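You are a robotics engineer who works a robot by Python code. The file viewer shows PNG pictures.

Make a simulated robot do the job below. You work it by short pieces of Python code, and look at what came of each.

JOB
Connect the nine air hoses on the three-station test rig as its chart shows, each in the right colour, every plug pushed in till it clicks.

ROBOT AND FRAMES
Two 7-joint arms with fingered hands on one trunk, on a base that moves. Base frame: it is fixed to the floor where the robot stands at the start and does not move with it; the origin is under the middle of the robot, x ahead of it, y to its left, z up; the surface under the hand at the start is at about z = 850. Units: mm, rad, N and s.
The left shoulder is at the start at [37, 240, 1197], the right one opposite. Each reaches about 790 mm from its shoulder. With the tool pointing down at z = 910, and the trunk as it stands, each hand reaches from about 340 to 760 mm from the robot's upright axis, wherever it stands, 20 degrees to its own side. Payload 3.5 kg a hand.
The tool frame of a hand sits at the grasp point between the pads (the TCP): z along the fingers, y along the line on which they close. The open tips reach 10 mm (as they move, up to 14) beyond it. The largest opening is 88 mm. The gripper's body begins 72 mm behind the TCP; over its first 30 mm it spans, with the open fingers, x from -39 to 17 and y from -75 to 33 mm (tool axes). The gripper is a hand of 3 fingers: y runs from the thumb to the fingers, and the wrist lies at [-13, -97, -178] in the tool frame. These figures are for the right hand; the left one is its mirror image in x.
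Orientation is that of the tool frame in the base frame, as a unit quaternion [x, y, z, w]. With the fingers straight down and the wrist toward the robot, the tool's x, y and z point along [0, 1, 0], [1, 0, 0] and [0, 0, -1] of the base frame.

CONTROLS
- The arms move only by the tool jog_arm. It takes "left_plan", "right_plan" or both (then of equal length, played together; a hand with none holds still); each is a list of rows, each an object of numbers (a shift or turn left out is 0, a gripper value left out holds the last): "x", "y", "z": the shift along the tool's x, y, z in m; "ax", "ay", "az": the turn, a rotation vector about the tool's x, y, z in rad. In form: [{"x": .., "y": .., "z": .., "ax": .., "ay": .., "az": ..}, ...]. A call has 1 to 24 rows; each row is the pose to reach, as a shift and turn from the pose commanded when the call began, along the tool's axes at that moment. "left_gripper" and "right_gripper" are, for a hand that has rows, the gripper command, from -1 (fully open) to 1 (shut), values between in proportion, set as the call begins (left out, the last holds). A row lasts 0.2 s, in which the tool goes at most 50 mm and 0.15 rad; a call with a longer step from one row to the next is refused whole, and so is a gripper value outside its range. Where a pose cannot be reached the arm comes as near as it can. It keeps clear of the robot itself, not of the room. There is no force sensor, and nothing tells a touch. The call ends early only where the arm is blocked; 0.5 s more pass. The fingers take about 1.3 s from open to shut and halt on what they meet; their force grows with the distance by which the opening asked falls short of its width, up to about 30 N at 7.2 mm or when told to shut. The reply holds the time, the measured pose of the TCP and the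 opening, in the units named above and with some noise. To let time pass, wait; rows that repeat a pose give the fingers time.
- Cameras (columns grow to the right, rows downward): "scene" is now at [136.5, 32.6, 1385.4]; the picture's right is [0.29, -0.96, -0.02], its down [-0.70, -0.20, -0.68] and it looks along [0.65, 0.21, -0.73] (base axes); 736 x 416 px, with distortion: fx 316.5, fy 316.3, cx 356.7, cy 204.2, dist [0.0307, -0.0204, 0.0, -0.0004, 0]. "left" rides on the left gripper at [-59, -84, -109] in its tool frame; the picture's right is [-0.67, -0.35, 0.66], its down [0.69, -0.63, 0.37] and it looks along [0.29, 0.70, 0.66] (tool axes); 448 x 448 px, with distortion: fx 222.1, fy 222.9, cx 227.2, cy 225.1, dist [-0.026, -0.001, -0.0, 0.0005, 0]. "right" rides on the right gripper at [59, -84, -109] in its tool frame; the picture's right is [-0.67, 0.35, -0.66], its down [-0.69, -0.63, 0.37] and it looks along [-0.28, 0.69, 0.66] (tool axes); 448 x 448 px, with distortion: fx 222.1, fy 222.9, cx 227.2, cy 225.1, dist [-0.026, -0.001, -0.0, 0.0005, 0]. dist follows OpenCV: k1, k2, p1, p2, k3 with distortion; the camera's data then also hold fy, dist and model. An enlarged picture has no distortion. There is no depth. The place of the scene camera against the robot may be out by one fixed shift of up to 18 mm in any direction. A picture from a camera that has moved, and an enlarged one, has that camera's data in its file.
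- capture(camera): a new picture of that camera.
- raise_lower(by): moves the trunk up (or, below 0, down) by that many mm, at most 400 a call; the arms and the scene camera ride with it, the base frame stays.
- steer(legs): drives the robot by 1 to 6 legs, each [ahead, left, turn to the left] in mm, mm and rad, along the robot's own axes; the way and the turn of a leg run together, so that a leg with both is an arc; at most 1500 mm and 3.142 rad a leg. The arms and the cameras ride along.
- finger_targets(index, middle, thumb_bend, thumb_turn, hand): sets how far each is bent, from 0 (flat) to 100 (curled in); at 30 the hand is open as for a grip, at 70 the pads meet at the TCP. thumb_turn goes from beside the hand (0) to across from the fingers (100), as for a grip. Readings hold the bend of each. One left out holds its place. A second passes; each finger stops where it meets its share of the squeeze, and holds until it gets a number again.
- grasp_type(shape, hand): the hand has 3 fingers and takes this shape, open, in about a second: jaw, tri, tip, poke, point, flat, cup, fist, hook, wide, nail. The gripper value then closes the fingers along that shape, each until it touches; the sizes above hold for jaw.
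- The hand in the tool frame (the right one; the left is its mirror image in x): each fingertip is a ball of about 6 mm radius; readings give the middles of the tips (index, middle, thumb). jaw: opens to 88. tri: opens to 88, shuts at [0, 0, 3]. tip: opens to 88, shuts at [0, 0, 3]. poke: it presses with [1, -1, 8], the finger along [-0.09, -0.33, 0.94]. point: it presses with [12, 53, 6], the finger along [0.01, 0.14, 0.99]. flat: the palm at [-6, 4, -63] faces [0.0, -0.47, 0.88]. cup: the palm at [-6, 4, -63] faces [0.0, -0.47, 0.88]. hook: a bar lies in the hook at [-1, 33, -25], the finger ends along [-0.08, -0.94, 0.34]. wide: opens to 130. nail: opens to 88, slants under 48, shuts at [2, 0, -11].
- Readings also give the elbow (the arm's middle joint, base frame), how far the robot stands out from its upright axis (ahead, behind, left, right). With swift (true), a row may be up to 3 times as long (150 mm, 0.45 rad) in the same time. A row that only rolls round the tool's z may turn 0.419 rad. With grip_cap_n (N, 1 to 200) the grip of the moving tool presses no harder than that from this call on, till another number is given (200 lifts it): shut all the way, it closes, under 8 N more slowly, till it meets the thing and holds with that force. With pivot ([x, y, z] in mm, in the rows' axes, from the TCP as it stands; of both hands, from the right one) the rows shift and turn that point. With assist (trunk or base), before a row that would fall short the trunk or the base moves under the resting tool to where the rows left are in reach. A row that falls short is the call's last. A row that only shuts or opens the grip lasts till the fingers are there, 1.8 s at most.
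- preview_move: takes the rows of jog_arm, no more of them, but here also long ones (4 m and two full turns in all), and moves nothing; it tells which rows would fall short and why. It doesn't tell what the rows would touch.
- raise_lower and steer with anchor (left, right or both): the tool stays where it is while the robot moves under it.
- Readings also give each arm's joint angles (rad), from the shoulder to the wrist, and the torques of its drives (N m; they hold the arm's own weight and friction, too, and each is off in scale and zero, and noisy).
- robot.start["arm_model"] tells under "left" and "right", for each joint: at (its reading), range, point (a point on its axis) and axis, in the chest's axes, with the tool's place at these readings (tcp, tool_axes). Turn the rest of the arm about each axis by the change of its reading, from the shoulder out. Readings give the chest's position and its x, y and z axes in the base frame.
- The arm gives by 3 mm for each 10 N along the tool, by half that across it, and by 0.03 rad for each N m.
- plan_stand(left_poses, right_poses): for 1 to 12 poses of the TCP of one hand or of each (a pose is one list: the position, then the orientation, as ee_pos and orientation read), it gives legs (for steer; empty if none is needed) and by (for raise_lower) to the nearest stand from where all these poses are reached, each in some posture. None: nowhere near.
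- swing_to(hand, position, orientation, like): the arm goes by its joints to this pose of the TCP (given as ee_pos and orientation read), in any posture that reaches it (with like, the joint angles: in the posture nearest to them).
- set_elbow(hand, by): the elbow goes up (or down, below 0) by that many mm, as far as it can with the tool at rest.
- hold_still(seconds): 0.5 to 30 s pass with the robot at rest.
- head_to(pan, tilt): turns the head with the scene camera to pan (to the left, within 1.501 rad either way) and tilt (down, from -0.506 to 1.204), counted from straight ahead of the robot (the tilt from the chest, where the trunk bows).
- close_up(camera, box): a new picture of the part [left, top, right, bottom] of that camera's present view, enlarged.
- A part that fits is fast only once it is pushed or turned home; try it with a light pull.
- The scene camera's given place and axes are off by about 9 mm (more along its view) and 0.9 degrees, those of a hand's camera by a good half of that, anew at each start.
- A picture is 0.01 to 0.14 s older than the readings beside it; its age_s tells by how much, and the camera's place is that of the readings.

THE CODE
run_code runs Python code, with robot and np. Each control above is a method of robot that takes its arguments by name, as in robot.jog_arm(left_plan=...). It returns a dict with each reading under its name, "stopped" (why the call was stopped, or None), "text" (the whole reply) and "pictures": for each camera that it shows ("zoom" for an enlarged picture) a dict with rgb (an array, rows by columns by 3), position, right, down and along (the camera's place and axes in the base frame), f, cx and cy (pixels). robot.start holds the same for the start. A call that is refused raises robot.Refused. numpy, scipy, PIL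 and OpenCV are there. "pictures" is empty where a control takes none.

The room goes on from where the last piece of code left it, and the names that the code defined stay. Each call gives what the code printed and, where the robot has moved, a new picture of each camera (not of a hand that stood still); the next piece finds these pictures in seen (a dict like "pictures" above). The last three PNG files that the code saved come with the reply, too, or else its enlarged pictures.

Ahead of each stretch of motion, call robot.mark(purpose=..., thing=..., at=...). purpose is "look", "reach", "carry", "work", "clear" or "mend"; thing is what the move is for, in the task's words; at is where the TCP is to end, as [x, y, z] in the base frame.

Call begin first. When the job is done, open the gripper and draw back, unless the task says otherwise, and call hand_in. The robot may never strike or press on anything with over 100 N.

Request:
begin()

```text
The code runs in /workdir/runs/start0.
clock: 0.0
left_ee_pos: [288.6, 345.9, 1367.3]
left_orientation: [0.707, 0.708, -0.001, 0.0]
left_width: 87.3
left_shape: jaw
left_bend: [30.0, 30.0, 30.0, 97.0]
left_fingertips: [[-4.9, 49.0, 1.1], [8.3, 50.0, 3.4], [-0.1, -49.7, 1.7]]
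left_joint angles: [0.061, 1.977, 1.105, 1.847, 2.847, -2.334, 1.532]
left_joint torques: [3.35, 8.36, 2.67, -3.15, -0.15, 0.02, 0.05]
left_elbow: [58.9, 508.2, 1341.5]
right_ee_pos: [344.2, -9.6, 1359.4]
right_orientation: [0.707, 0.707, 0.0, 0.0]
right_width: 87.6
right_shape: jaw
right_bend: [30.0, 30.0, 30.0, 97.0]
right_fingertips: [[4.6, 49.2, 2.8], [-8.6, 50.1, 2.4], [-0.1, -49.7, 0.4]]
right_joint angles: [2.688, 0.909, -1.539, 1.763, 2.585, -1.862, 1.99]
right_joint torques: [7.88, 2.74, 3.12, -4.26, -0.31, -0.1, 0.03]
right_elbow: [183.5, -300.9, 1490.8]
trunk travel left (down, up): [-275.0, 180.0]
robot x, y, heading: [-0.8, -1.3, 0.001]
stands out: [407.0, 230.0, 579.0, 356.0]
chest position: [-1.6, 2.2, 1199.7]
chest axes: [[0.9961, -0.0001, -0.088], [0.0, 1.0, -0.0012], [0.088, 0.0012, 0.9961]]
head pan, tilt: [0.295, 0.735]
at 0 s; pictures: scene, right, left
```

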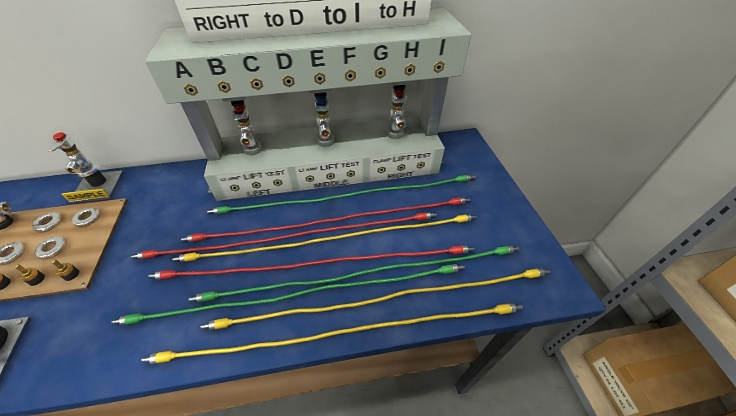

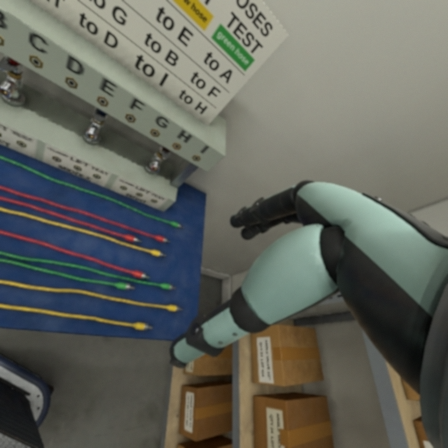

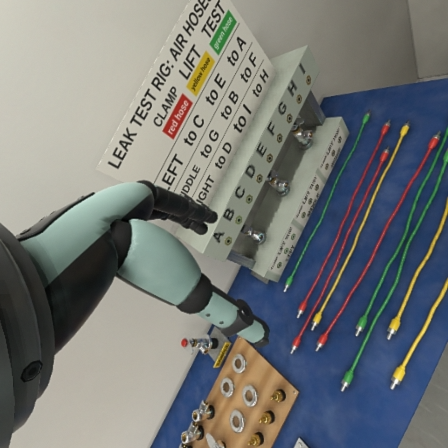

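```python
import json
from PIL import Image
print(robot.start.keys())
print(json.dumps(robot.start['arm_model'],indent=0)[:4000])
for k,p in robot.start['pictures'].items():
    print(k,{a:(b if a!='rgb' else b.shape) for a,b in p.items()})
z1=robot.close_up(camera='left',box=[90,0,310,220])
z2=robot.close_up(camera='scene',box=[140,30,480,210])
z3=robot.close_up(camera='scene',box=[100,190,300,390])
print(z1['text'])
```

```text
dict_keys(['stopped', 'text', 'clock', 'left_ee_pos', 'left_orientation', 'left_width', 'left_shape', 'left_bend', 'left_fingertips', 'left_joint angles', 'left_joint torques', 'left_elbow', 'right_ee_pos', 'right_orientation', 'right_width', 'right_shape', 'right_bend', 'right_fingertips', 'right_joint angles', 'right_joint torques', 'right_elbow', 'trunk travel left (down, up)', 'robot x, y, heading', 'stands out', 'chest position', 'chest axes', 'head pan, tilt', 'pictures', 'arm_model'])
{
"left": {
"at": [
0.06074,
1.97833,
1.10392,
1.84708,
2.84681,
-2.33333,
1.53292
],
"range": [
[
-1.15192,
2.96706
],
[
-0.40143,
2.56563
],
[
-2.56563,
2.56563
],
[
0.03491,
2.51327
],
[
-2.86234,
2.86234
],
[
-2.86234,
2.86234
],
[
-3.00197,
3.00197
]
],
"point": [
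[
38.3,
171.5,
1.3
],
[
39.5,
238.9,
1.4
],
[
38.8,
321.8,
37.3
],
[
48.7,
504.8,
145.4
],
[
86.5,
472.6,
227.5
],
[
160.6,
356.1,
364.4
],
[
197.4,
356.2,
323.6
]
],
"axis": [
[
0.0005,
-0.955,
-0.2967
],
[
0.9981,
-0.0179,
0.0593
],
[
0.0071,
-0.9177,
-0.3973
],
[
0.919,
0.1626,
-0.3592
],
[
-0.3812,
0.5991,
-0.7041
],
[
-0.9775,
-0.0323,
-0.2087
],
[
-0.6701,
-0.0011,
0.7422
]
],
"slides": [
false,
false,
false,
false,
false,
false,
false
],
"tcp": [
272.8,
343.7,
195.8
],
"tool_axes": [
[
0.0002,
1.0,
0.0016
],
[
0.9961,
-0.0003,
0.0885
],
[
0.0885,
0.0016,
-0.9961
]
]
},
"right": {
"at": [
2.68781,
0.90932,
-1.5399,
1.76208,
2.58448,
-1.86244,
1.99037
],
"range": [
[
-1.15192,
2.96706
],
[
-0.40143,
2.56563
],
[
-2.56563,
2.56563
],
[
0.03491,
2.51327
],
[
-2.86234,
2.86234
],
[
-2.86234,
2.86234
],
[
-3.00197,
3.00197
]
],
"point": [
[
38.3,
-174.5,
0.9
],
[
47.0,
-230.8,
36.9
],
[
79.4,
-260.6,
115.8
],
[
161.3,
-303.0,
307.5
],
[
186.5,
-217.2,
342.2
],
[
215.7,
-25.9,
360.2
],
[
252.6,
-25.7,
319.4
]
],
"axis": [
[
-0.0003,
-0.9557,
0.2943
],
[
0.8993,
-0.129,
-0.4178
],
[
0.3584,
-0.33,
0.8733
],
[
-0.9067,
0.1,
0.4099
],
[
0.1504,
0.9843,
0.0926
],
[
0.9221,
0.3521,
0.1606
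],
[
0.6707,
0.0024,
-0.7417
]
],
"slides": [
false,
false,
false,
false,
false,
false,
false
],
"tcp": [
328.1,
-12.6,
191.8
],
"tool_axes": [
[
0.0001,
1.0,
0.0033
],
[
0.996,
-0.0004,
0.0893
],
[
0.0893,
0.0033,
-0.996
]
]
}
}
scene {'position': array([ 136.5,   32.6, 1385.4]), 'right': array([ 0.2893, -0.9569, -0.0244]), 'down': array([-0.7049, -0.1957, -0.6818]), 'along': array([ 0.6476,  0.2144, -0.7312]), 'f': 316.5, 'cx': 356.7, 'cy': 204.2, 'fy': 316.3, 'dist': array([ 0.0307, -0.0204,  0.    , -0.0004,  0.    ]), 'model': 'radial', 'age_s': 0.038, 'rgb': (416, 736, 3)}
right {'position': array([ 259.5,   49.4, 1468.4]), 'right': array([ 0.3477, -0.6704,  0.6556]), 'down': array([-0.6309, -0.6845, -0.3653]), 'along': array([ 0.6937, -0.2866, -0.661 ]), 'f': 222.1, 'cx': 227.2, 'cy': 225.1, 'fy': 222.9, 'dist': array([-0.026 , -0.001 , -0.    ,  0.0005,  0.    ]), 'model': 'radial', 'age_s': 0.046, 'rgb': (448, 448, 3)}
left {'position': array([ 206. ,  288.7, 1476. ]), 'right': array([-0.3493, -0.6705, -0.6544]), 'down': array([-0.63  ,  0.6851, -0.3658]), 'along': array([ 0.6937,  0.2845, -0.6618]), 'f': 222.1, 'cx': 227.2, 'cy': 225.1, 'fy': 222.9, 'dist': array([-0.026 , -0.001 , -0.    ,  0.0005,  0.    ]), 'model': 'radial', 'age_s': 0.03, 'rgb': (448, 448, 3)}
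1.95 times; it has an f, cx and cy of its own
at 0 s; pictures: 002_zoom.png, 003_zoom.png, 004_zoom.png
```

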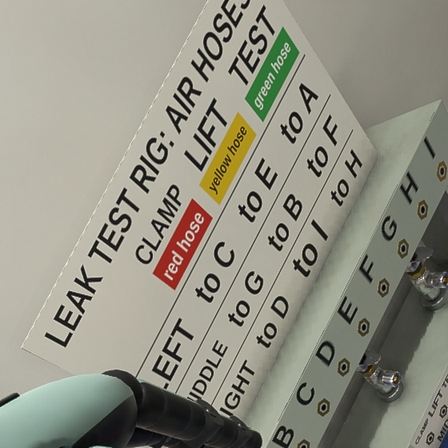

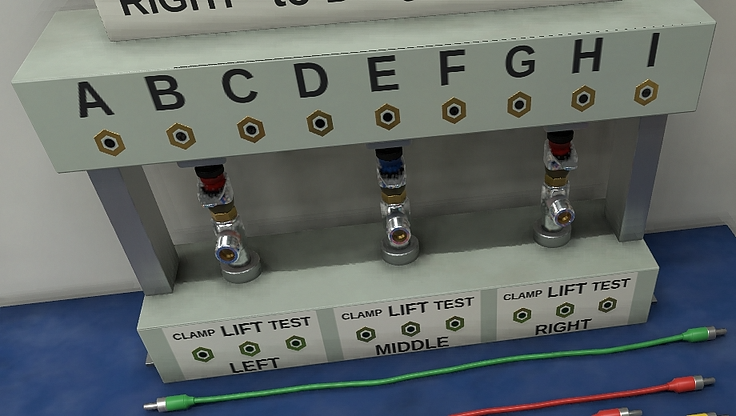

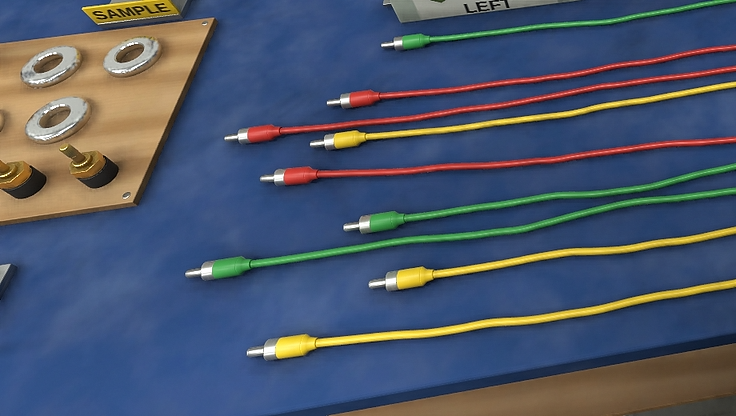

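```python
import cv2, os, time
from scipy.spatial.transform import Rotation as Rot
print(os.getcwd(), os.listdir('.'))
def zoom(cam,box):
    return robot.close_up(camera=cam,box=[int(b) for b in box])['pictures']['zoom']
def save(name,rgb,s=1):
    im=Image.fromarray(np.asarray(rgb).astype(np.uint8))
    if s!=1: im=im.resize((int(im.width*s),int(im.height*s)),Image.LANCZOS)
    im.save(name)
a=zoom('scene',[130,325,250,385]); print({k:v for k,v in a.items() if k!='rgb'},a['rgb'].shape)
b=zoom('scene',[205,150,325,215])
c=zoom('scene',[170,55,290,120])
```

```text
/workdir/runs/start0 ['now.json', '.link', '.new', '.mark', '.shown', 'printed.txt', 'pics']
{'position': array([ 136.5,   32.6, 1385.4]), 'right': array([ 0.2893, -0.9569, -0.0244]), 'down': array([-0.7049, -0.1957, -0.6818]), 'along': array([ 0.6476,  0.2144, -0.7312]), 'f': 1969.0, 'cx': 1393.1, 'cy': -720.7, 'age_s': 0.038} (416, 736, 3)
at 0 s; pictures: 005_zoom.png, 006_zoom.png, 007_zoom.png
```

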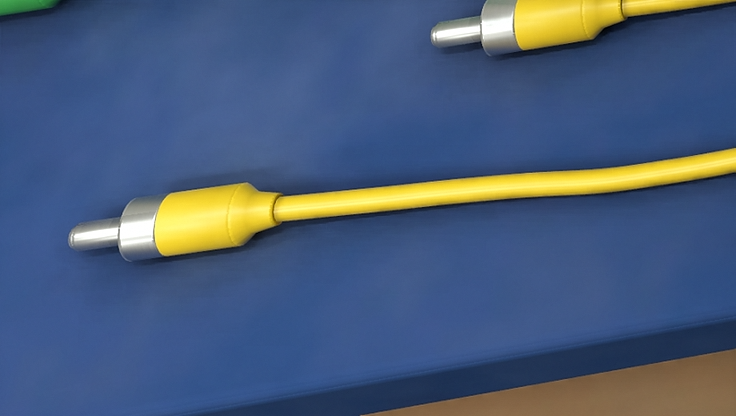

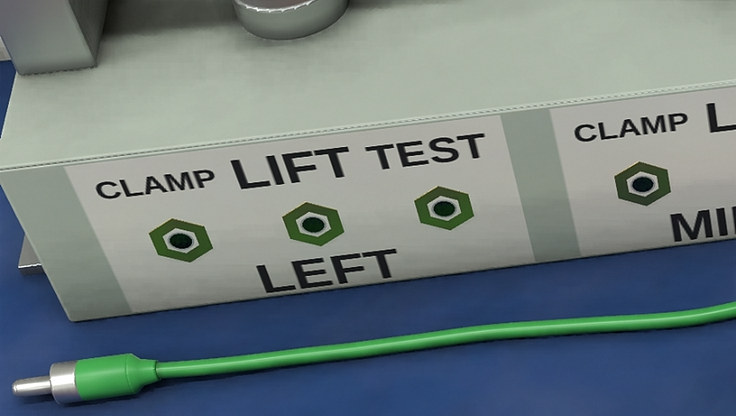

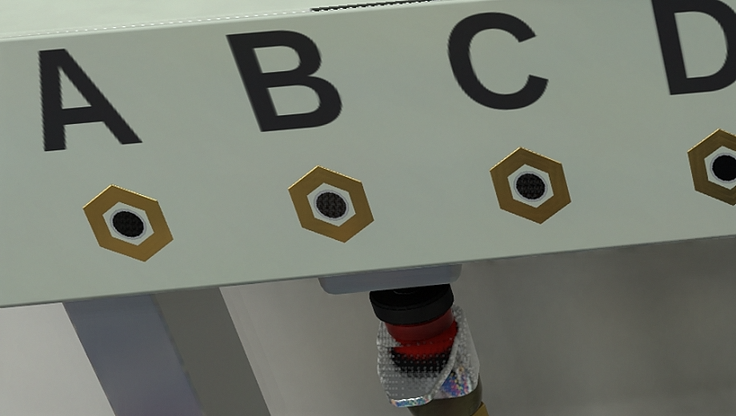

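```python
np.set_printoptions(precision=2,suppress=True,linewidth=160)
def camR(p): return np.array([p['right'],p['down'],p['along']],float).T
def KD(p):
    K=np.array([[p['f'],0,p['cx']],[0,p.get('fy',p['f']),p['cy']],[0,0,1.]])
    return K,np.array(p.get('dist',np.zeros(5)),float)
def nrm(p,uv):
    K,D=KD(p)
    return cv2.undistortPoints(np.array(uv,float).reshape(-1,1,2),K,D).reshape(-1,2)
def ray(p,u,v):
    n=nrm(p,[u,v])[0]; d=camR(p)@np.array([n[0],n[1],1]); return np.array(p['position'],float),d/np.linalg.norm(d)
def proj(p,P):
    P=np.array(P,float).reshape(-1,3); K,D=KD(p)
    Q=(P-p['position'])@camR(p)
    uv=cv2.projectPoints(Q,np.zeros(3),np.zeros(3),K,D)[0].reshape(-1,2)
    return uv[0] if len(uv)==1 else uv
def tri(rays):
    A=np.zeros((3,3));b=np.zeros(3)
    for o,d in rays:
        M=np.eye(3)-np.outer(d,d);A+=M;b+=M@o
    P=np.linalg.solve(A,b)
    return P,[float(np.linalg.norm(np.cross(P-o,d))) for o,d in rays]
def onz(p,u,v,z):
    o,d=ray(p,u,v); return o+d*(z-o[2])/d[2]
S0=robot.start['pictures']
s,l,r=S0['scene'],S0['left'],S0['right']
print('A',tri([ray(s,191,89),ray(l,228,241)]))
print('E',tri([ray(s,320,79),ray(l,269,160),ray(r,103,101)]))
print('I',tri([ray(s,439,67),ray(l,307,80),ray(r,197,157)]))
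print('y',tri([ray(s,163,357),ray(l,399,374)]))
print('y',tri([ray(s,505,309),ray(r,140,326)]))
print('g',tri([ray(s,462,179),ray(r,174,224),ray(l,365,118)]))
a=zoom('left',[210,60,370,300])
b=zoom('right',[0,40,220,240])
```

```text
A (array([ 536.95,  454.16, 1129.23]), [4.60713217002147, 4.607132170021207])
E (array([ 631.47,  260.4 , 1120.35]), [9.223627751090255, 5.9171071523091605, 9.78160691558095])
I (array([ 730.85,   62.41, 1121.26]), [6.630457215447309, 5.665315363540902, 10.252389427294858])
y (array([201.34, 382.27, 866.  ]), [3.080337342775962, 3.080337342775828])
y (array([ 387.51, -106.21,  945.78]), [4.40232676208555, 4.402326762085452])
g (array([718.94, -32.48, 878.07]), [6.320710223506977, 14.89741345694614, 9.703512092727971])
at 0 s; pictures: 008_zoom.png, 009_zoom.png
```

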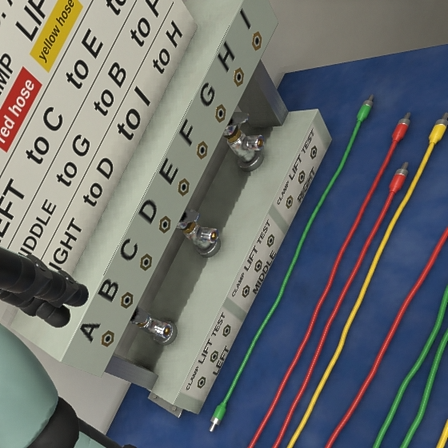

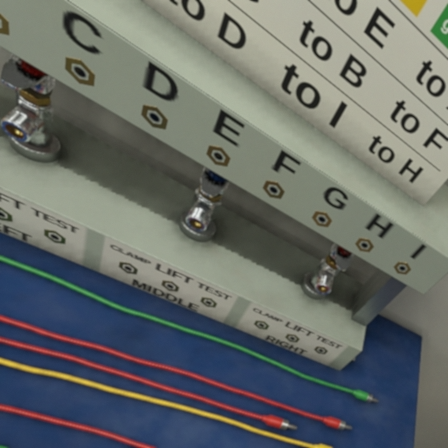

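```python
def zoom_at(cam,pic,P=None,uv=None,k=6):
    if uv is None: uv=proj(pic,P)
    H,W=pic['rgb'].shape[:2]
    w,h=W/k,H/k
    x0=min(max(uv[0]-w/2,0),W-w); y0=min(max(uv[1]-h/2,0),H-h)
    return zoom(cam,[round(x0),round(y0),round(x0+w),round(y0+h)])
def crop(rgb,uv,r=60,s=2,mark=None):
    M=np.array([[s,0,-s*(uv[0]-r)],[0,s,-s*(uv[1]-r)]],float)
    im=cv2.warpAffine(np.ascontiguousarray(rgb),M,(int(2*r*s),int(2*r*s)),flags=cv2.INTER_CUBIC)
    if mark is not None:
        for m in np.array(mark).reshape(-1,2):
            q=M@np.array([m[0],m[1],1]); cv2.drawMarker(im,(int(round(q[0])),int(round(q[1]))),(255,0,255),cv2.MARKER_CROSS,9,1)
    return im
def grid(ims,n):
    h=max(i.shape[0] for i in ims);w=max(i.shape[1] for i in ims)
    R=(len(ims)+n-1)//n
    out=np.zeros((R*h,n*w,3),np.uint8)
    for k,i in enumerate(ims): out[(k//n)*h:(k//n)*h+i.shape[0],(k%n)*w:(k%n)*w+i.shape[1]]=i
    return out
def find_hole(z,uv,rad=40,amin=8,amax=3000):
    g=cv2.cvtColor(np.ascontiguousarray(z['rgb']),cv2.COLOR_RGB2GRAY).astype(np.float32)
    g=cv2.GaussianBlur(g,(0,0),0.7)
    best=None
    for th in (60,75,90,105):
        n,lab,st,cen=cv2.connectedComponentsWithStats((g<th).astype(np.uint8),connectivity=4)
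        for i in range(1,n):
            if not(amin<=st[i,4]<=amax): continue
            d=np.linalg.norm(cen[i]-uv)
            if d>rad: continue
            m=(lab==i).astype(np.uint8)
            ys,xs=np.nonzero(m); C=np.cov(xs,ys)+np.eye(2)/12
            ev=np.linalg.eigvalsh(C); fill=st[i,4]/(4*np.pi*np.sqrt(ev[0]*ev[1]))
            if fill<0.92 or ev[1]/ev[0]>6: continue
            if best is None or d<best[0]-3: best=(d,cen[i],st[i,4],th)
    return best
names_up=list('ABCDEFGHI')
names_lo=['LC','LL','LT','MC','ML','MT','RC','RL','RT']
sp={'A':(191,89),'B':(224,87),'C':(257,84),'D':(288,82),'E':(319,79),'F':(350,76),'G':(380,73),'H':(410,70),'I':(439,67),
'LC':(234,187),'LL':(256,185),'LT':(277,182),'MC':(310,178),'ML':(331,176),'MT':(352,173),'RC':(382,169),'RL':(401,167),'RT':(421,164)}
lz={'A':(108,338),'B':(127,299),'C':(146,262),'D':(165,224),'E':(184,187),'F':(202,150),'G':(221,113),'H':(239,77),'I':(257,41),
'LC':(203,374),'LL':(215,352),'LT':(227,330),'MC':(246,292),'ML':(258,270),'MT':(270,242),'RC':(289,203),'RL':(299,173),'RT':(309,150)}
rz={'C':(80,72),'D':(154,116),'E':(218,156),'F':(273,189),'G':(321,219),'H':(364,245),'I':(402,268),'LL':(3,215),'LT':(56,236),'MC':(128,268),'ML':(171,286),'MT':(208,302),'RC':(261,325),'RL':(292,338),'RT':(320,350)}
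obs={}
ims=[]
def via(z,full,uv):
    o,d=ray(z,*uv); return proj(full,o+d*500)
for cam,full,dic,zz in (('scene',s,sp,None),('left',l,lz,a),('right',r,rz,b)):
    for n,uv in dic.items():
        uvf=np.array(uv,float) if zz is None else via(zz,full,uv)
        z=zoom_at(cam,full,uv=uvf)
        o,d=ray(full,*uvf); q=proj(z,o+d*500)
        h=find_hole(z,q,rad=30)
        obs[cam,n]=(z,None if h is None else h[1],q)
        ims.append(crop(z['rgb'],q,45,1.5,None if h is None else h[1]))
save('g.png',grid(ims,9))
```

```text
at 0 s; pictures: g.png
```

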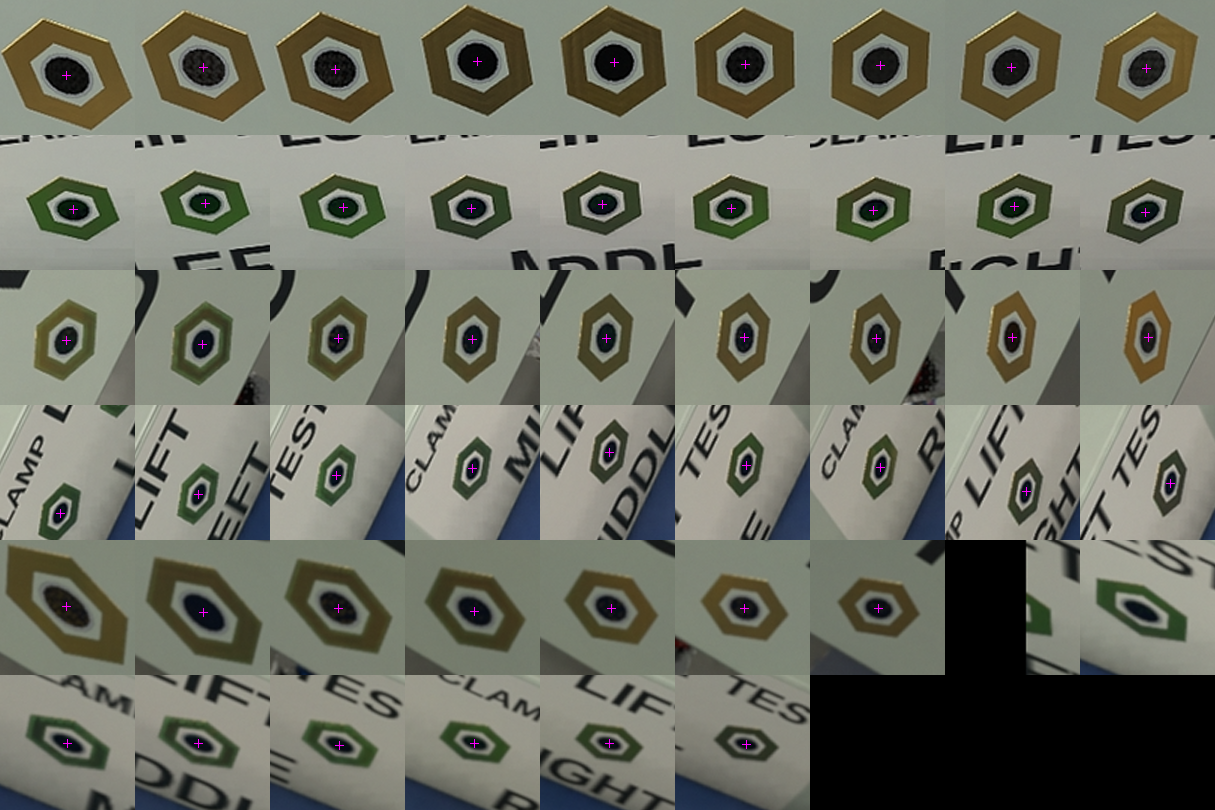

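```python
pl={'g1L':(219,210),'r1L':(194,237),'r2L':(145,255),'y1L':(185,257),'r3L':(163,275),'g2L':(204,297),'g3L':(128,320),'y2L':(216,324),'y3L':(160,358),
'g1R':(465,178),'r1R':(459,201),'r2R':(425,217),'y1R':(465,219),'r3R':(462,250),'g2R':(507,251),'g3R':(452,269),'y2R':(537,273),'y3R':(509,309)}
pz={}
ims=[]
for n,uv in pl.items():
    z=zoom_at('scene',s,uv=np.array(uv,float)); o,d=ray(s,*uv); q=proj(z,o+d*500)
    pz['scene',n]=(z,q)
    im=crop(z['rgb'],q,150,1)[90:210].copy(); cv2.putText(im,n,(2,12),0,0.45,(255,255,255)); ims.append(im)
save('g.png',grid(ims,3))
z=zoom('scene',[240,240,420,340]); save('h.png',z['rgb'])
z=zoom('scene',[400,150,620,340]); save('i.png',z['rgb'])
```

```text
at 0 s; pictures: g.png, h.png, i.png
```

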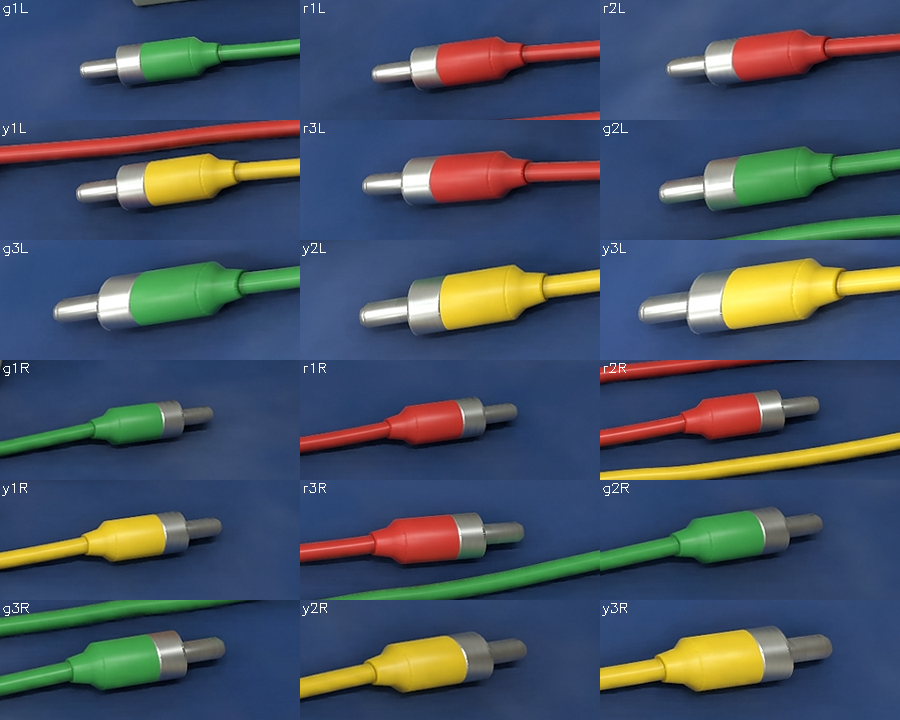

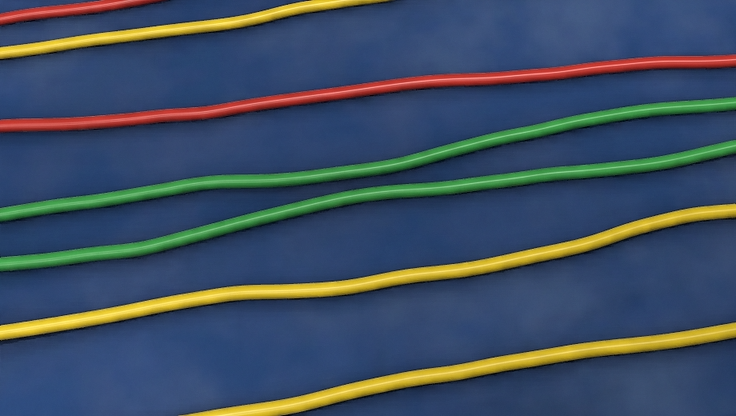

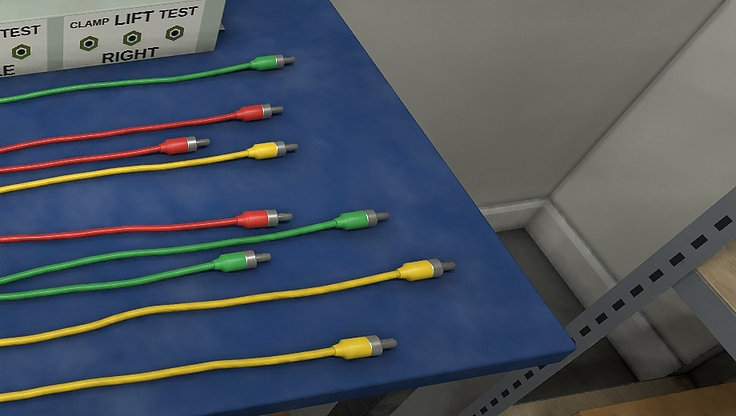

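```python
def colmask(rgb,c):
    f=rgb.astype(np.float32); R,G,B=f[...,0],f[...,1],f[...,2]
    if c=='r': return (R>1.55*G)&(R>1.5*B)&(R>60)
    if c=='g': return (G>1.25*R)&(G>1.15*B)&(G>45)
    if c=='y': return (R>1.5*B)&(G>1.4*B)&(R>70)&(G>0.68*R)&(G<1.1*R)
def body_centroid(z,q,c,dia_px):
    m=colmask(z['rgb'],c).astype(np.uint8)
    m=cv2.morphologyEx(m,cv2.MORPH_CLOSE,np.ones((5,5),np.uint8))
    k=int(dia_px*0.62)|1
    m2=cv2.morphologyEx(m,cv2.MORPH_OPEN,cv2.getStructuringElement(cv2.MORPH_ELLIPSE,(k,k)))
    n,lab,st,cen=cv2.connectedComponentsWithStats(m2)
    if n<2: return None
    i=1+np.argmin(np.linalg.norm(cen[1:]-q,axis=1))
    if np.linalg.norm(cen[i]-q)>dia_px*2.5: return None
    x,y,w,h,_=st[i]
    if x==0 or y==0 or x+w>=m.shape[1] or y+h>=m.shape[0]: return None
    return cen[i]
ims=[]
for n,uv in pl.items():
    P=onz(s,*uv,858)
    for cam,full in (('scene',s),('left',l),('right',r)):
        if cam=='scene': z,q=pz['scene',n]
        else:
            if (P-full['position'])@full['along']<50: continue
            u=proj(full,P)
            if not(5<u[0]<443 and 5<u[1]<443): continue
            z=zoom_at(cam,full,P); q=proj(z,P); pz[cam,n]=(z,q)
        dia=15*z['f']/((P-full['position'])@full['along'])
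        c=body_centroid(z,q,n[0],dia)
        obs[cam,n]=(z,c,q)
        im=crop(z['rgb'],q if c is None else c,70,1,c); cv2.putText(im,cam[0]+n,(2,12),0,0.45,(255,255,255)); ims.append(im)
save('g.png',grid(ims,9))
```

```text
at 0 s; pictures: g.png
```

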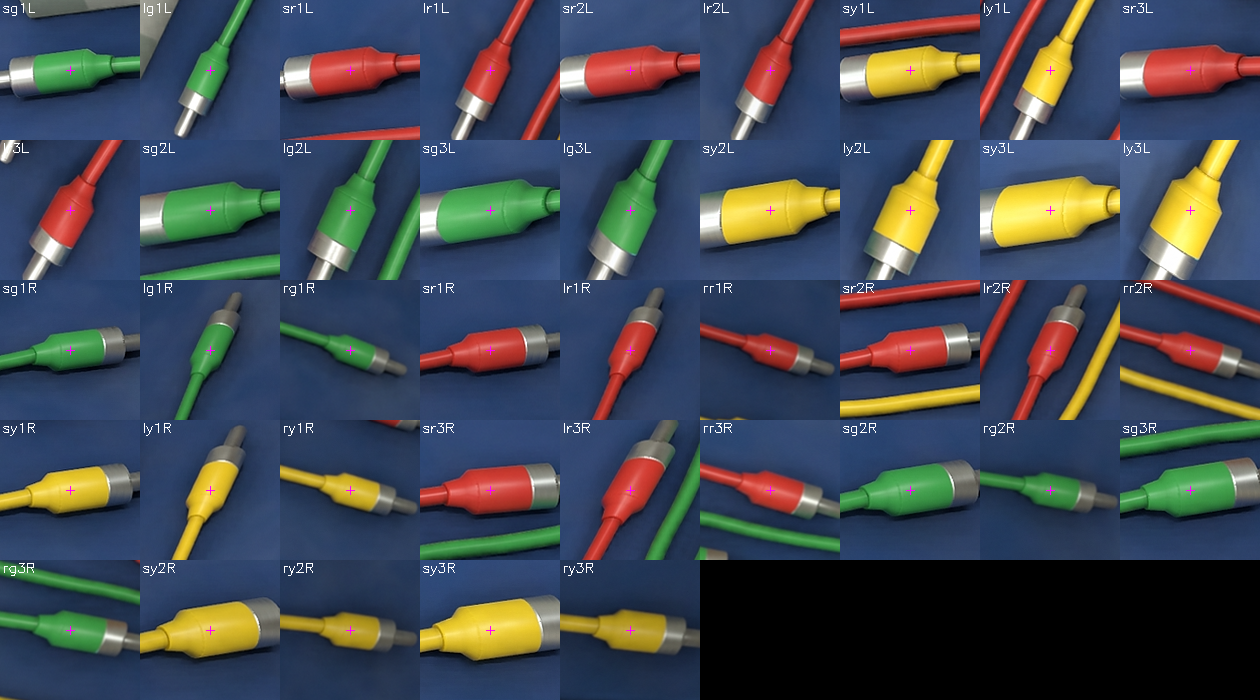

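```python
from scipy.optimize import least_squares
def adj(p,e):
    # e: shift (3, camera axes), rot (3, camera axes)
    R=camR(p); R2=R@Rot.from_rotvec(e[3:6]).as_matrix(); q=dict(p)
    q['position']=np.array(p['position'])+R@e[:3]; q['right'],q['down'],q['along']=R2.T
    return q
def pinproj(p,P):
    Q=(np.asarray(P,float)-p['position'])@camR(p)
    return np.stack([p['f']*Q[...,0]/Q[...,2]+p['cx'],p.get('fy',p['f'])*Q[...,1]/Q[...,2]+p['cy']],-1)
pn=list(pl)
def rigpts(g):
    x,y,z,th,du,x2,v2,z2,ds,dp=g
    n=np.array([np.cos(th),np.sin(th),0]); t=np.array([-np.sin(th),np.cos(th),0]); E=np.array([x,y,z])
    P={}
    for i,k in enumerate(names_up): P[k]=E-t*du*(i-4)
    for i,k in enumerate(names_lo): P[k]=E+n*x2+t*v2+np.array([0,0,z2-z])-t*(ds*(i//3-1)+dp*(i%3-1))
    return P
cams=['scene','left','right']
def unpack(x):
    E={c:x[6*i:6*i+6] for i,c in enumerate(cams)}
    P=rigpts(x[18:28])
    for i,n in enumerate(pn): P[n]=np.array([x[29+2*i],x[30+2*i],x[28]])
    return E,P
def res(x):
    E,P=unpack(x); out=[]
    for (c,n),(z,uv,q) in obs.items():
        if uv is None: continue
        out+=list((pinproj(adj(z,E[c]),P[n])-uv)/(2.0 if n in pl else 0.5))
    for c in cams:
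        k=1 if c=='scene' else 0.55
        out+=list(E[c][:3]/(6*k))+list(E[c][3:]/(0.009*k))
    return np.array(out)
x0=np.r_[np.zeros(18),631,260,1120,0.45,55,-20,0,890,165,45,858,np.array([onz(s,*pl[n],858)[:2] for n in pn]).ravel()]
sol=least_squares(res,x0,x_scale='jac',loss='soft_l1')
E0,P0=unpack(sol.x); print(np.sqrt(np.mean(sol.fun**2)))
for c in cams: print(c,E0[c][:3],np.degrees(E0[c][3:]))
print(sol.x[18:29],np.degrees(sol.x[21]))
cov=np.linalg.inv(sol.jac.T@sol.jac); print(np.sqrt(np.diag(cov))[:29])
th=sol.x[21]; nn=np.array([np.cos(th),np.sin(th),0]); tt=np.array([-np.sin(th),np.cos(th),0])
for n in P0: 
    d=P0[n]-P0['E']; print(n,P0[n],'rig',round(d@nn,1),round(d@tt,1))
```

```text
0.45923792392255885
scene [-5.59  2.46 -3.96] [-0.99  0.43 -0.06]
left [ 2.06  0.57 -3.53] [-0.11  0.03  0.2 ]
right [ 0.67 -5.61  7.74] [ 0.53 -0.07  0.47]
[ 634.06  260.5  1116.69    0.45   55.14   -1.88    0.1   881.38  170.04   48.02  854.77] 25.739342048798672
[ 3.99  4.38  4.22  0.    0.    0.    3.67  2.93  4.43  0.    0.    0.    3.01  3.7   4.99  0.    0.    0.   10.69  4.08  9.3   0.    1.19  1.09  0.15 14.18
  3.7   1.05 14.64]
A [ 538.27  459.19 1116.69] rig -0.0 220.6
B [ 562.21  409.52 1116.69] rig 0.0 165.4
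C [ 586.16  359.85 1116.69] rig -0.0 110.3
D [ 610.11  310.17 1116.69] rig 0.0 55.1
E [ 634.06  260.5  1116.69] rig 0.0 0.0
F [ 658.01  210.83 1116.69] rig -0.0 -55.1
G [ 681.95  161.16 1116.69] rig 0.0 -110.3
H [ 705.9   111.48 1116.69] rig -0.0 -165.4
I [ 729.85   61.81 1116.69] rig 0.0 -220.6
LC [537.62 456.2  881.38] rig -1.9 218.2
LL [558.47 412.95 881.38] rig -1.9 170.1
LT [579.32 369.69 881.38] rig -1.9 122.1
MC [611.46 303.03 881.38] rig -1.9 48.1
ML [632.31 259.78 881.38] rig -1.9 0.1
MT [653.17 216.52 881.38] rig -1.9 -47.9
RC [685.31 149.86 881.38] rig -1.9 -121.9
RL [706.16 106.61 881.38] rig -1.9 -169.9
RT [727.01  63.35 881.38] rig -1.9 -218.0
g1L [491.17 465.05 854.77] rig -39.9 246.3
r1L [410.56 472.97 854.77] rig -109.1 288.4
r2L [348.11 541.66 854.77] rig -135.5 377.4
y1L [365.38 457.48 854.77] rig -156.5 294.1
r3L [319.25 476.57 854.77] rig -189.7 331.4
g2L [302.5  374.27 854.77] rig -249.3 246.5
g3L [231.03 475.33 854.77] rig -269.7 368.5
y2L [265.96 323.66 854.77] rig -304.1 216.7
y3L [194.3  381.8  854.77] rig -343.5 300.2
g1R [734.94 -36.7  854.77] rig -38.2 -311.5
r1R [655.06 -28.64 854.77] rig -106.7 -269.6
r2R [590.25  39.02 854.77] rig -135.6 -180.5
y1R [607.53 -45.2  854.77] rig -156.7 -263.8
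r3R [523.61 -42.62 854.77] rig -231.1 -225.1
g2R [ 546.43 -128.    854.77] rig -247.7 -311.9
g3R [473.29 -27.62 854.77] rig -269.9 -189.7
y2R [ 508.18 -179.43  854.77] rig -304.4 -341.6
y3R [ 422.03 -127.92  854.77] rig -359.7 -257.8
at 0 s; pictures: none, as the robot has not moved
```

```python
sA=adj(s,E0['scene']); lA=adj(l,E0['left']); rA=adj(r,E0['right'])
EE=P0['E'].copy()
def rig(P): 
    d=np.asarray(P)-EE; return np.array([d@nn,d@tt,np.asarray(P)[...,2]]).T
def onn(p,u,v,n0=0):
    o,d=ray(p,u,v); k=((EE+nn*n0-o)@nn)/(d@nn); return o+d*k
ZT=847
for nm,uv in dict(fr=(603,311),br=(476,128),front=(60,414),front2=(300,366),back=(0,182),board1=(126,199),board2=(86,290),plate=(28,318),basebl=(215,200),basebr=(440,172)).items():
    print(nm,rig(onz(sA,*uv,ZT)))
for nm,uv in dict(beamTL=(145,62),beamBL=(167,103),beamTR=(471,35),beamBR=(462,75),baseTL=(204,175),baseTR=(444,148),baseBL=(215,200)).items():
    print(nm,rig(onn(sA,*uv)))
print('robot',rig(np.array([0,0,0.])))
z=zoom('right',[0,290,160,448]); save('h.png',z['rgb'],1.5)
z=zoom('scene',[300,280,620,416]); save('i.png',z['rgb'])
z=zoom('left',[160,280,330,448]); save('g.png',z['rgb'],1.5)
```

```text
fr [-387.91 -428.79  847.  ]
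br [ 162.07 -436.04  847.  ]
front [-398.78  438.68  847.  ]
front2 [-391.01   91.19  847.  ]
back [161.22 816.68 847.  ]
board1 [ 41.82 479.49 847.  ]
board2 [-193.01  478.49  847.  ]
plate [-233.75  560.27  847.  ]
basebl [  1.78 273.03 847.  ]
basebr [   1.28 -273.38  847.  ]
beamTL [   0.    269.51 1168.24]
beamBL [   0.    268.15 1096.99]
beamTR [  -0.   -268.89 1167.97]
beamBR [  -0.   -269.87 1096.81]
baseTL [  0.   268.32 927.02]
baseTR [  -0.   -268.33  923.66]
baseBL [  0.   272.21 848.74]
robot [-684.28   40.7     0.  ]
at 0 s; pictures: h.png, i.png, g.png
```

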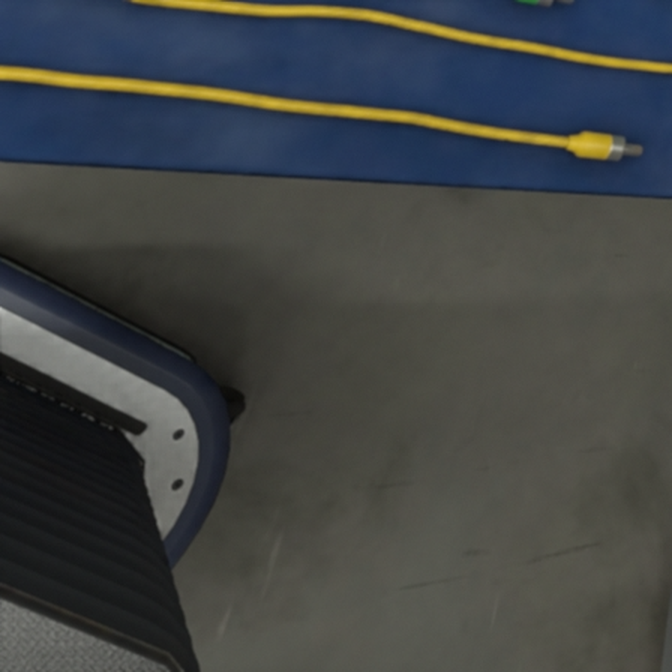

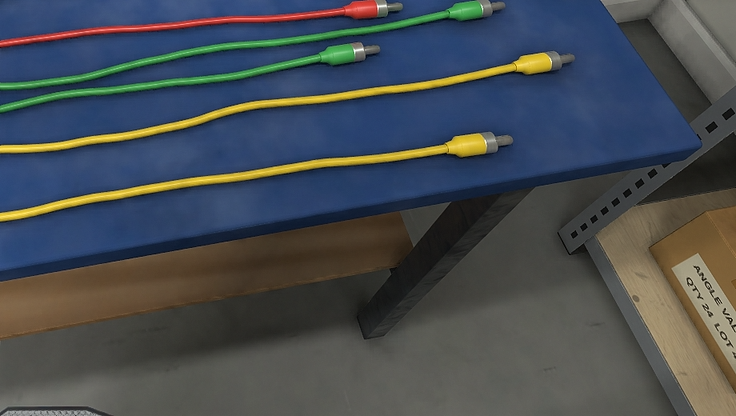

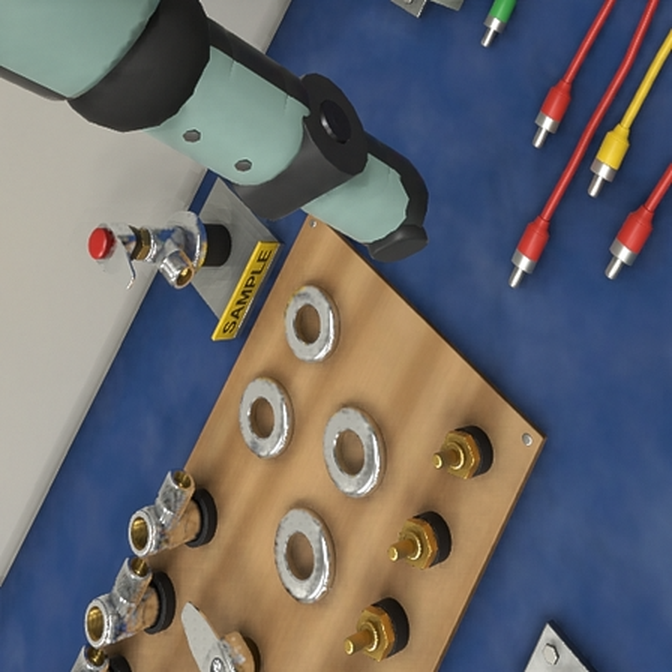

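```python
AM=robot.start['arm_model']
def fk(hand,q,full=False):
    m=AM[hand]; R=np.eye(3); p=np.zeros(3); pts=[];axs=[]
    for i in range(7):
        a=np.array(m['axis'][i]); a/=np.linalg.norm(a); c=np.array(m['point'][i])
        pts.append(R@c+p); axs.append(R@a)
        Ri=cv2.Rodrigues(a*(q[i]-m['at'][i]))[0]
        p=p+R@(c-Ri@c); R=R@Ri
    T=R@np.array(m['tcp'])+p; Rt=R@np.array(m['tool_axes']).T
    return (T,Rt,np.array(pts),np.array(axs)) if full else (T,Rt)
def ik(hand,P,R,q0,it=60):
    lo,hi=np.array(AM[hand]['range']).T; q=np.array(q0,float)
    for k in range(it):
        T,Rt,pts,axs=fk(hand,q,True)
        e=np.r_[(P-T)/200,cv2.Rodrigues(R@Rt.T)[0].ravel()]
        if np.linalg.norm(e)<2e-3: return q,True
        J=np.r_[np.cross(axs,T-pts).T/200,axs.T]
        dq=J.T@np.linalg.solve(J@J.T+2e-3*np.eye(6),e)
        dq*=min(1,0.4/np.abs(dq).max())
        q=np.clip(q+dq,lo+0.03,hi-0.03)
    return q,False
for h in ('left','right'):
    T,Rt,pts,axs=fk(h,AM[h]['at'],True); print(h,((pts-T)@Rt).round(0),(axs@Rt).round(2))
    print(np.linalg.norm(pts[3]-pts[1]),np.linalg.norm(pts[5]-pts[3]))
z=zoom('right',[215,170,335,290]); a1=z['rgb']
z=zoom('right',[160,270,280,390]); a2=z['rgb']
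z=zoom('left',[120,160,240,280]); a3=z['rgb']
save('g.png',grid([a1,a2,a3],3))
for nm,uv in dict(c1=(48,398),c2=(0,352),c3=(40,420)).items():
    print(nm,[onz(rA,*uv,zz) for zz in (150,250)])
print(robot.close_up.__doc__, [m for m in dir(robot) if not m.startswith('_')])
```

```text
left [[-173. -251.  173.]
 [-105. -250.  173.]
 [ -22. -247.  137.]
 [ 161. -228.   31.]
 [ 129. -183.  -48.]
 [  13.  -97. -178.]
 [  13.  -64. -134.]] [[-0.96 -0.03  0.29]
 [-0.02  1.    0.03]
 [-0.92 -0.03  0.39]
 [ 0.16  0.88  0.44]
 [ 0.6  -0.44  0.67]
 [-0.03 -0.99  0.12]
 [-0.   -0.6  -0.8 ]]
302.5284284162399 287.39224067465705
right [[-163. -306.  164.]
 [-219. -294.  128.]
 [-248. -254.   53.]
 [-290. -156. -131.]
 [-204. -128. -163.]
 [ -13.  -97. -178.]
 [ -13.  -64. -134.]] [[-0.95  0.03 -0.3 ]
 [-0.13  0.86  0.5 ]
 [-0.33  0.44 -0.84]
 [ 0.1  -0.87 -0.49]
 [ 0.98  0.16 -0.08]
 [ 0.35  0.93 -0.08]
 [ 0.    0.6   0.8 ]]
302.4924627160155 287.26479074192156
c1 [array([ 185.97, -177.32,  150.  ]), array([ 192.25, -160.  ,  250.  ])]
c2 [array([234.67,  82.42, 150.  ]), array([237.26,  80.  , 250.  ])]
c3 [array([ 119.41, -204.39,  150.  ]), array([ 130.76, -185.01,  250.  ])]
None ['Refused', 'start']
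at 0 s; pictures: g.png
```

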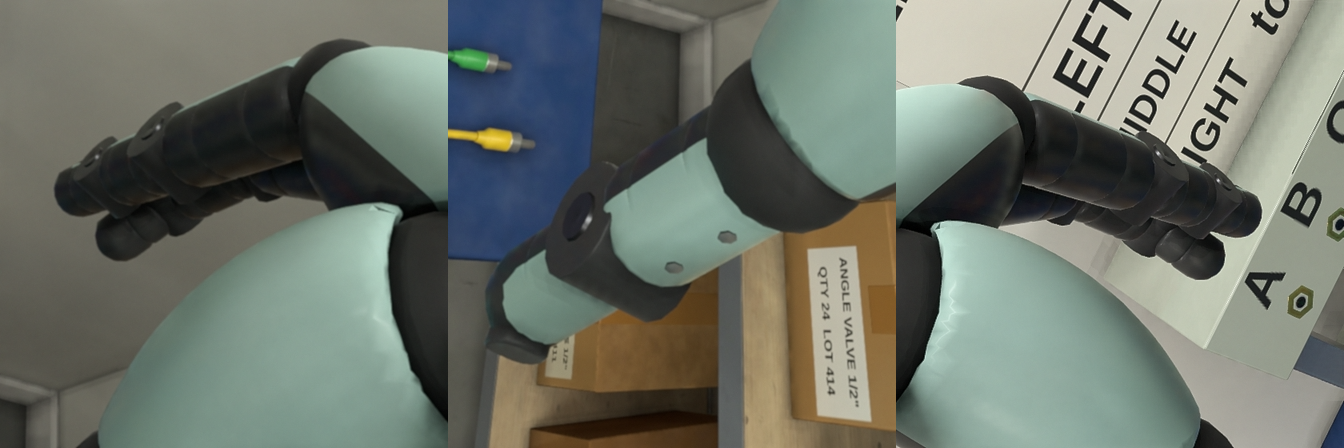

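```python
UP=np.array([0,0,1.])
def handR(hand,d,a,roll=0):
    d=np.array(d,float); d/=np.linalg.norm(d)
    dn=-UP+d*(d@UP); dn/=np.linalg.norm(dn)
    dn=Rot.from_rotvec(d*roll).apply(dn)
    z=dn*np.cos(a)+d*np.sin(a); x=d*np.cos(a)-dn*np.sin(a)
    if hand=='right': x=-x
    return np.array([x,np.cross(z,x),z]).T
def W(n,t,z): return np.array([EE[0],EE[1],0])+nn*n+tt*t+UP*z
def quat(R): return [float(v) for v in Rot.from_matrix(R).as_quat()]
rng=np.random.default_rng(0)
def allik(hand,P,R,N=25):
    lo,hi=np.array(AM[hand]['range']).T; out=[]
    for k in range(N):
        q,ok=ik(hand,P,R,rng.uniform(lo,hi))
        if ok: out.append(q)
    return out
def tochest(Pr,Rr,n0,t0,zc=1200,pitch=0.088):
    C=Rot.from_euler('y',pitch).as_matrix()
    return C.T@(np.array(Pr)-np.array([n0,t0,zc])),C.T@Rr
def margin(hand,q):
    lo,hi=np.array(AM[hand]['range']).T; return np.minimum(q-lo,hi-q).min()
a=np.radians(30)
for nm,Pr,d in [('pick g1',(-38,-311,856),(0,-1,0)),('pick y3',(-360,-258,856),(0,-1,0)),('RT',(-20,-218,881),(1,0,0)),('LT',(-20,122,881),(1,0,0)),('I',(-20,-220,1116),(1,0,0)),('C',(-20,110,1116),(1,0,0))]:
    P,R=tochest(Pr,handR('right',d,a),-590,0)
    sols=allik('right',P,R)
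    sols.sort(key=lambda q:-margin('right',q))
    print(nm,len(sols))
    for q in sols[:5]: print('   ',q,round(margin('right',q),2),'elbow',fk('right',q,True)[2][3].round(0))
poses=lambda h,L:[list(W(*Pr))+quat(handR(h,nn*d[0]+tt*d[1],a)) for Pr,d in L]
r_=robot.plan_stand(left_poses=poses('left',[((-40,246,856),(0,1)),((-20,218,881),(1,0)),((-20,48,881),(1,0)),((-20,55,1116),(1,0))]),right_poses=poses('right',[((-38,-311,856),(0,-1)),((-20,-218,881),(1,0)),((-20,0,881),(1,0)),((-20,0,1116),(1,0))]))
print(r_['text'])
```

```text
pick g1 10
    [ 0.52  0.47 -0.35  1.62  0.43 -1.72  0.8 ] 0.88 elbow [ 220. -354. -219.]
    [ 0.48  0.29 -0.15  1.62  0.26 -1.67  0.58] 0.69 elbow [ 211. -310. -242.]
    [ 0.48  0.34 -0.2   1.62  2.42  1.69  2.75] 0.25 elbow [ 213. -321. -238.]
    [ 0.52 -0.18  0.35  1.62 -0.18 -1.41  0.  ] 0.22 elbow [ 207. -181. -247.]
    [ 1.76  0.76 -2.4   1.63 -2.69  1.05 -1.74] 0.16 elbow [ 335. -338.   88.]
pick y3 0
RT 17
    [ 0.62  0.68 -0.35  1.46  1.64 -1.29 -1.08] 1.05 elbow [ 236. -402. -171.]
    [ 1.02  1.06 -1.2   1.48 -1.43  0.63  1.53] 1.03 elbow [ 263. -453.  -43.]
    [ 0.76  0.91 -0.73  1.47 -1.85  0.95  1.5 ] 1.01 elbow [ 245. -441. -112.]
    [ 0.88  1.   -0.96  1.48  1.9  -0.78 -1.19] 0.96 elbow [ 253. -450.  -77.]
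    [ 1.37  1.09 -1.76  1.49 -0.69  0.35  1.19] 0.81 elbow [ 285. -437.   25.]
LT 17
    [ 1.4   0.25 -1.46  1.07  1.35 -0.57 -0.34] 0.65 elbow [ 353. -208.  -42.]
    [ 1.59  0.23 -1.8   1.07  1.48 -0.33 -0.25] 0.64 elbow [ 357. -191.    5.]
    [ 1.14  0.15 -0.99  1.07  1.16 -0.88 -0.5 ] 0.55 elbow [ 331. -204. -111.]
    [ 1.18  0.18 -1.07  1.07 -2.38  0.83  2.24] 0.48 elbow [ 336. -207. -100.]
    [ 1.05  0.07 -0.8   1.06  1.07 -0.99 -0.58] 0.48 elbow [ 317. -192. -134.]
I 16
    [ 1.12  1.12 -0.61  1.62 -1.82  1.37  1.66] 0.9 elbow [ 263. -459.    2.]
    [ 1.19  1.18 -0.75  1.62 -1.7   1.27  1.68] 0.89 elbow [ 257. -465.   23.]
    [ 1.06  1.04 -0.49  1.61  2.05 -1.48 -0.66] 0.81 elbow [ 270. -451.  -18.]
    [ 0.95  0.63  0.01  1.6   1.92 -2.08 -0.45] 0.78 elbow [ 303. -375.  -97.]
    [ 1.11  1.11 -0.59  1.62  2.09 -1.39 -0.7 ] 0.77 elbow [ 264. -458.   -1.]
C 11
    [ 1.71  0.46 -1.2   1.3   1.72 -1.03 -0.22] 0.86 elbow [ 355. -241.   77.]
    [ 2.06  0.49 -1.77  1.3   2.13 -0.58 -0.43] 0.73 elbow [ 325. -222.  167.]
    [ 2.14  0.47 -1.91  1.3  -1.08  0.49  2.34] 0.66 elbow [ 314. -210.  184.]
    [ 2.23  0.42 -2.06  1.3  -0.72  0.39  2.15] 0.5 elbow [ 301. -193.  202.]
    [ 1.27 -0.16 -0.1   1.28  1.09 -1.9  -0.37] 0.24 elbow [ 322. -122.  -76.]
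legs: [[75.0, 75.0, 0.0], [0.0, 0.0, 0.262]]
by: -100.0
at 0 s; pictures: scene
```

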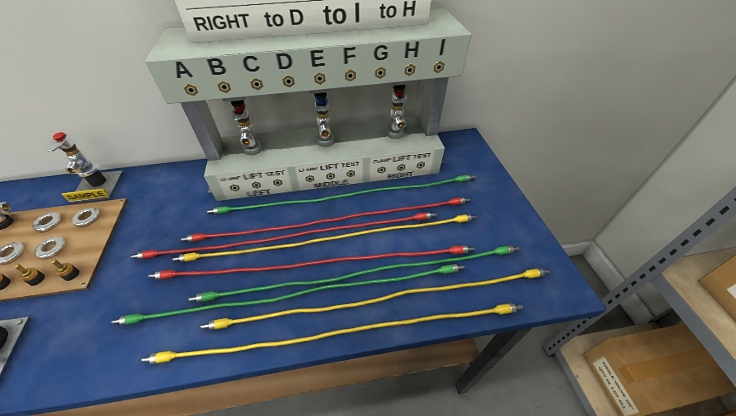

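```python
zz_=zoom('scene',[420,320,520,410]); save('g.png',zz_['rgb'],1.5)
print(rig(onz(sA,463,393,0)),rig(onz(sA,456,386,0)))
for z_ in (120,160,200,250,300): print(z_,rig(onz(sA,470,362,z_)),rig(onz(sA,300,394,z_)),rig(onz(sA,478,354,z_)))
for i in range(3):
    c=robot.capture(camera='left'); p=c['pictures']['left']; print(c['clock'],c['left_ee_pos'],c['left_orientation'],c['robot x, y, heading'],p['position'],p['along']*100)
print(c['text'])
```

```text
[-336.11 -400.61    0.  ] [-309.59 -383.19    0.  ]
120 [-264.46 -427.67  120.  ] [-265.91  194.5   120.  ] [-243.03 -467.86  120.  ]
160 [-273.5  -413.63  160.  ] [-274.9   188.89  160.  ] [-252.75 -452.55  160.  ]
200 [-282.54 -399.59  200.  ] [-283.89  183.29  200.  ] [-262.46 -437.24  200.  ]
250 [-293.84 -382.04  250.  ] [-295.14  176.28  250.  ] [-274.61 -418.1   250.  ]
300 [-305.14 -364.49  300.  ] [-306.38  169.27  300.  ] [-286.76 -398.97  300.  ]
Traceback (most recent call last):
  File "code11", line 6, in <module>
    c=robot.capture(camera='left'); p=c['pictures']['left']; print(c['clock'],c['left_ee_pos'],c['left_orientation'],c['robot x, y, heading'],p['position'],p['along']*100)
                                                                   ~^^^^^^^^^
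KeyError: 'clock'
at 0 s; pictures: g.png
```

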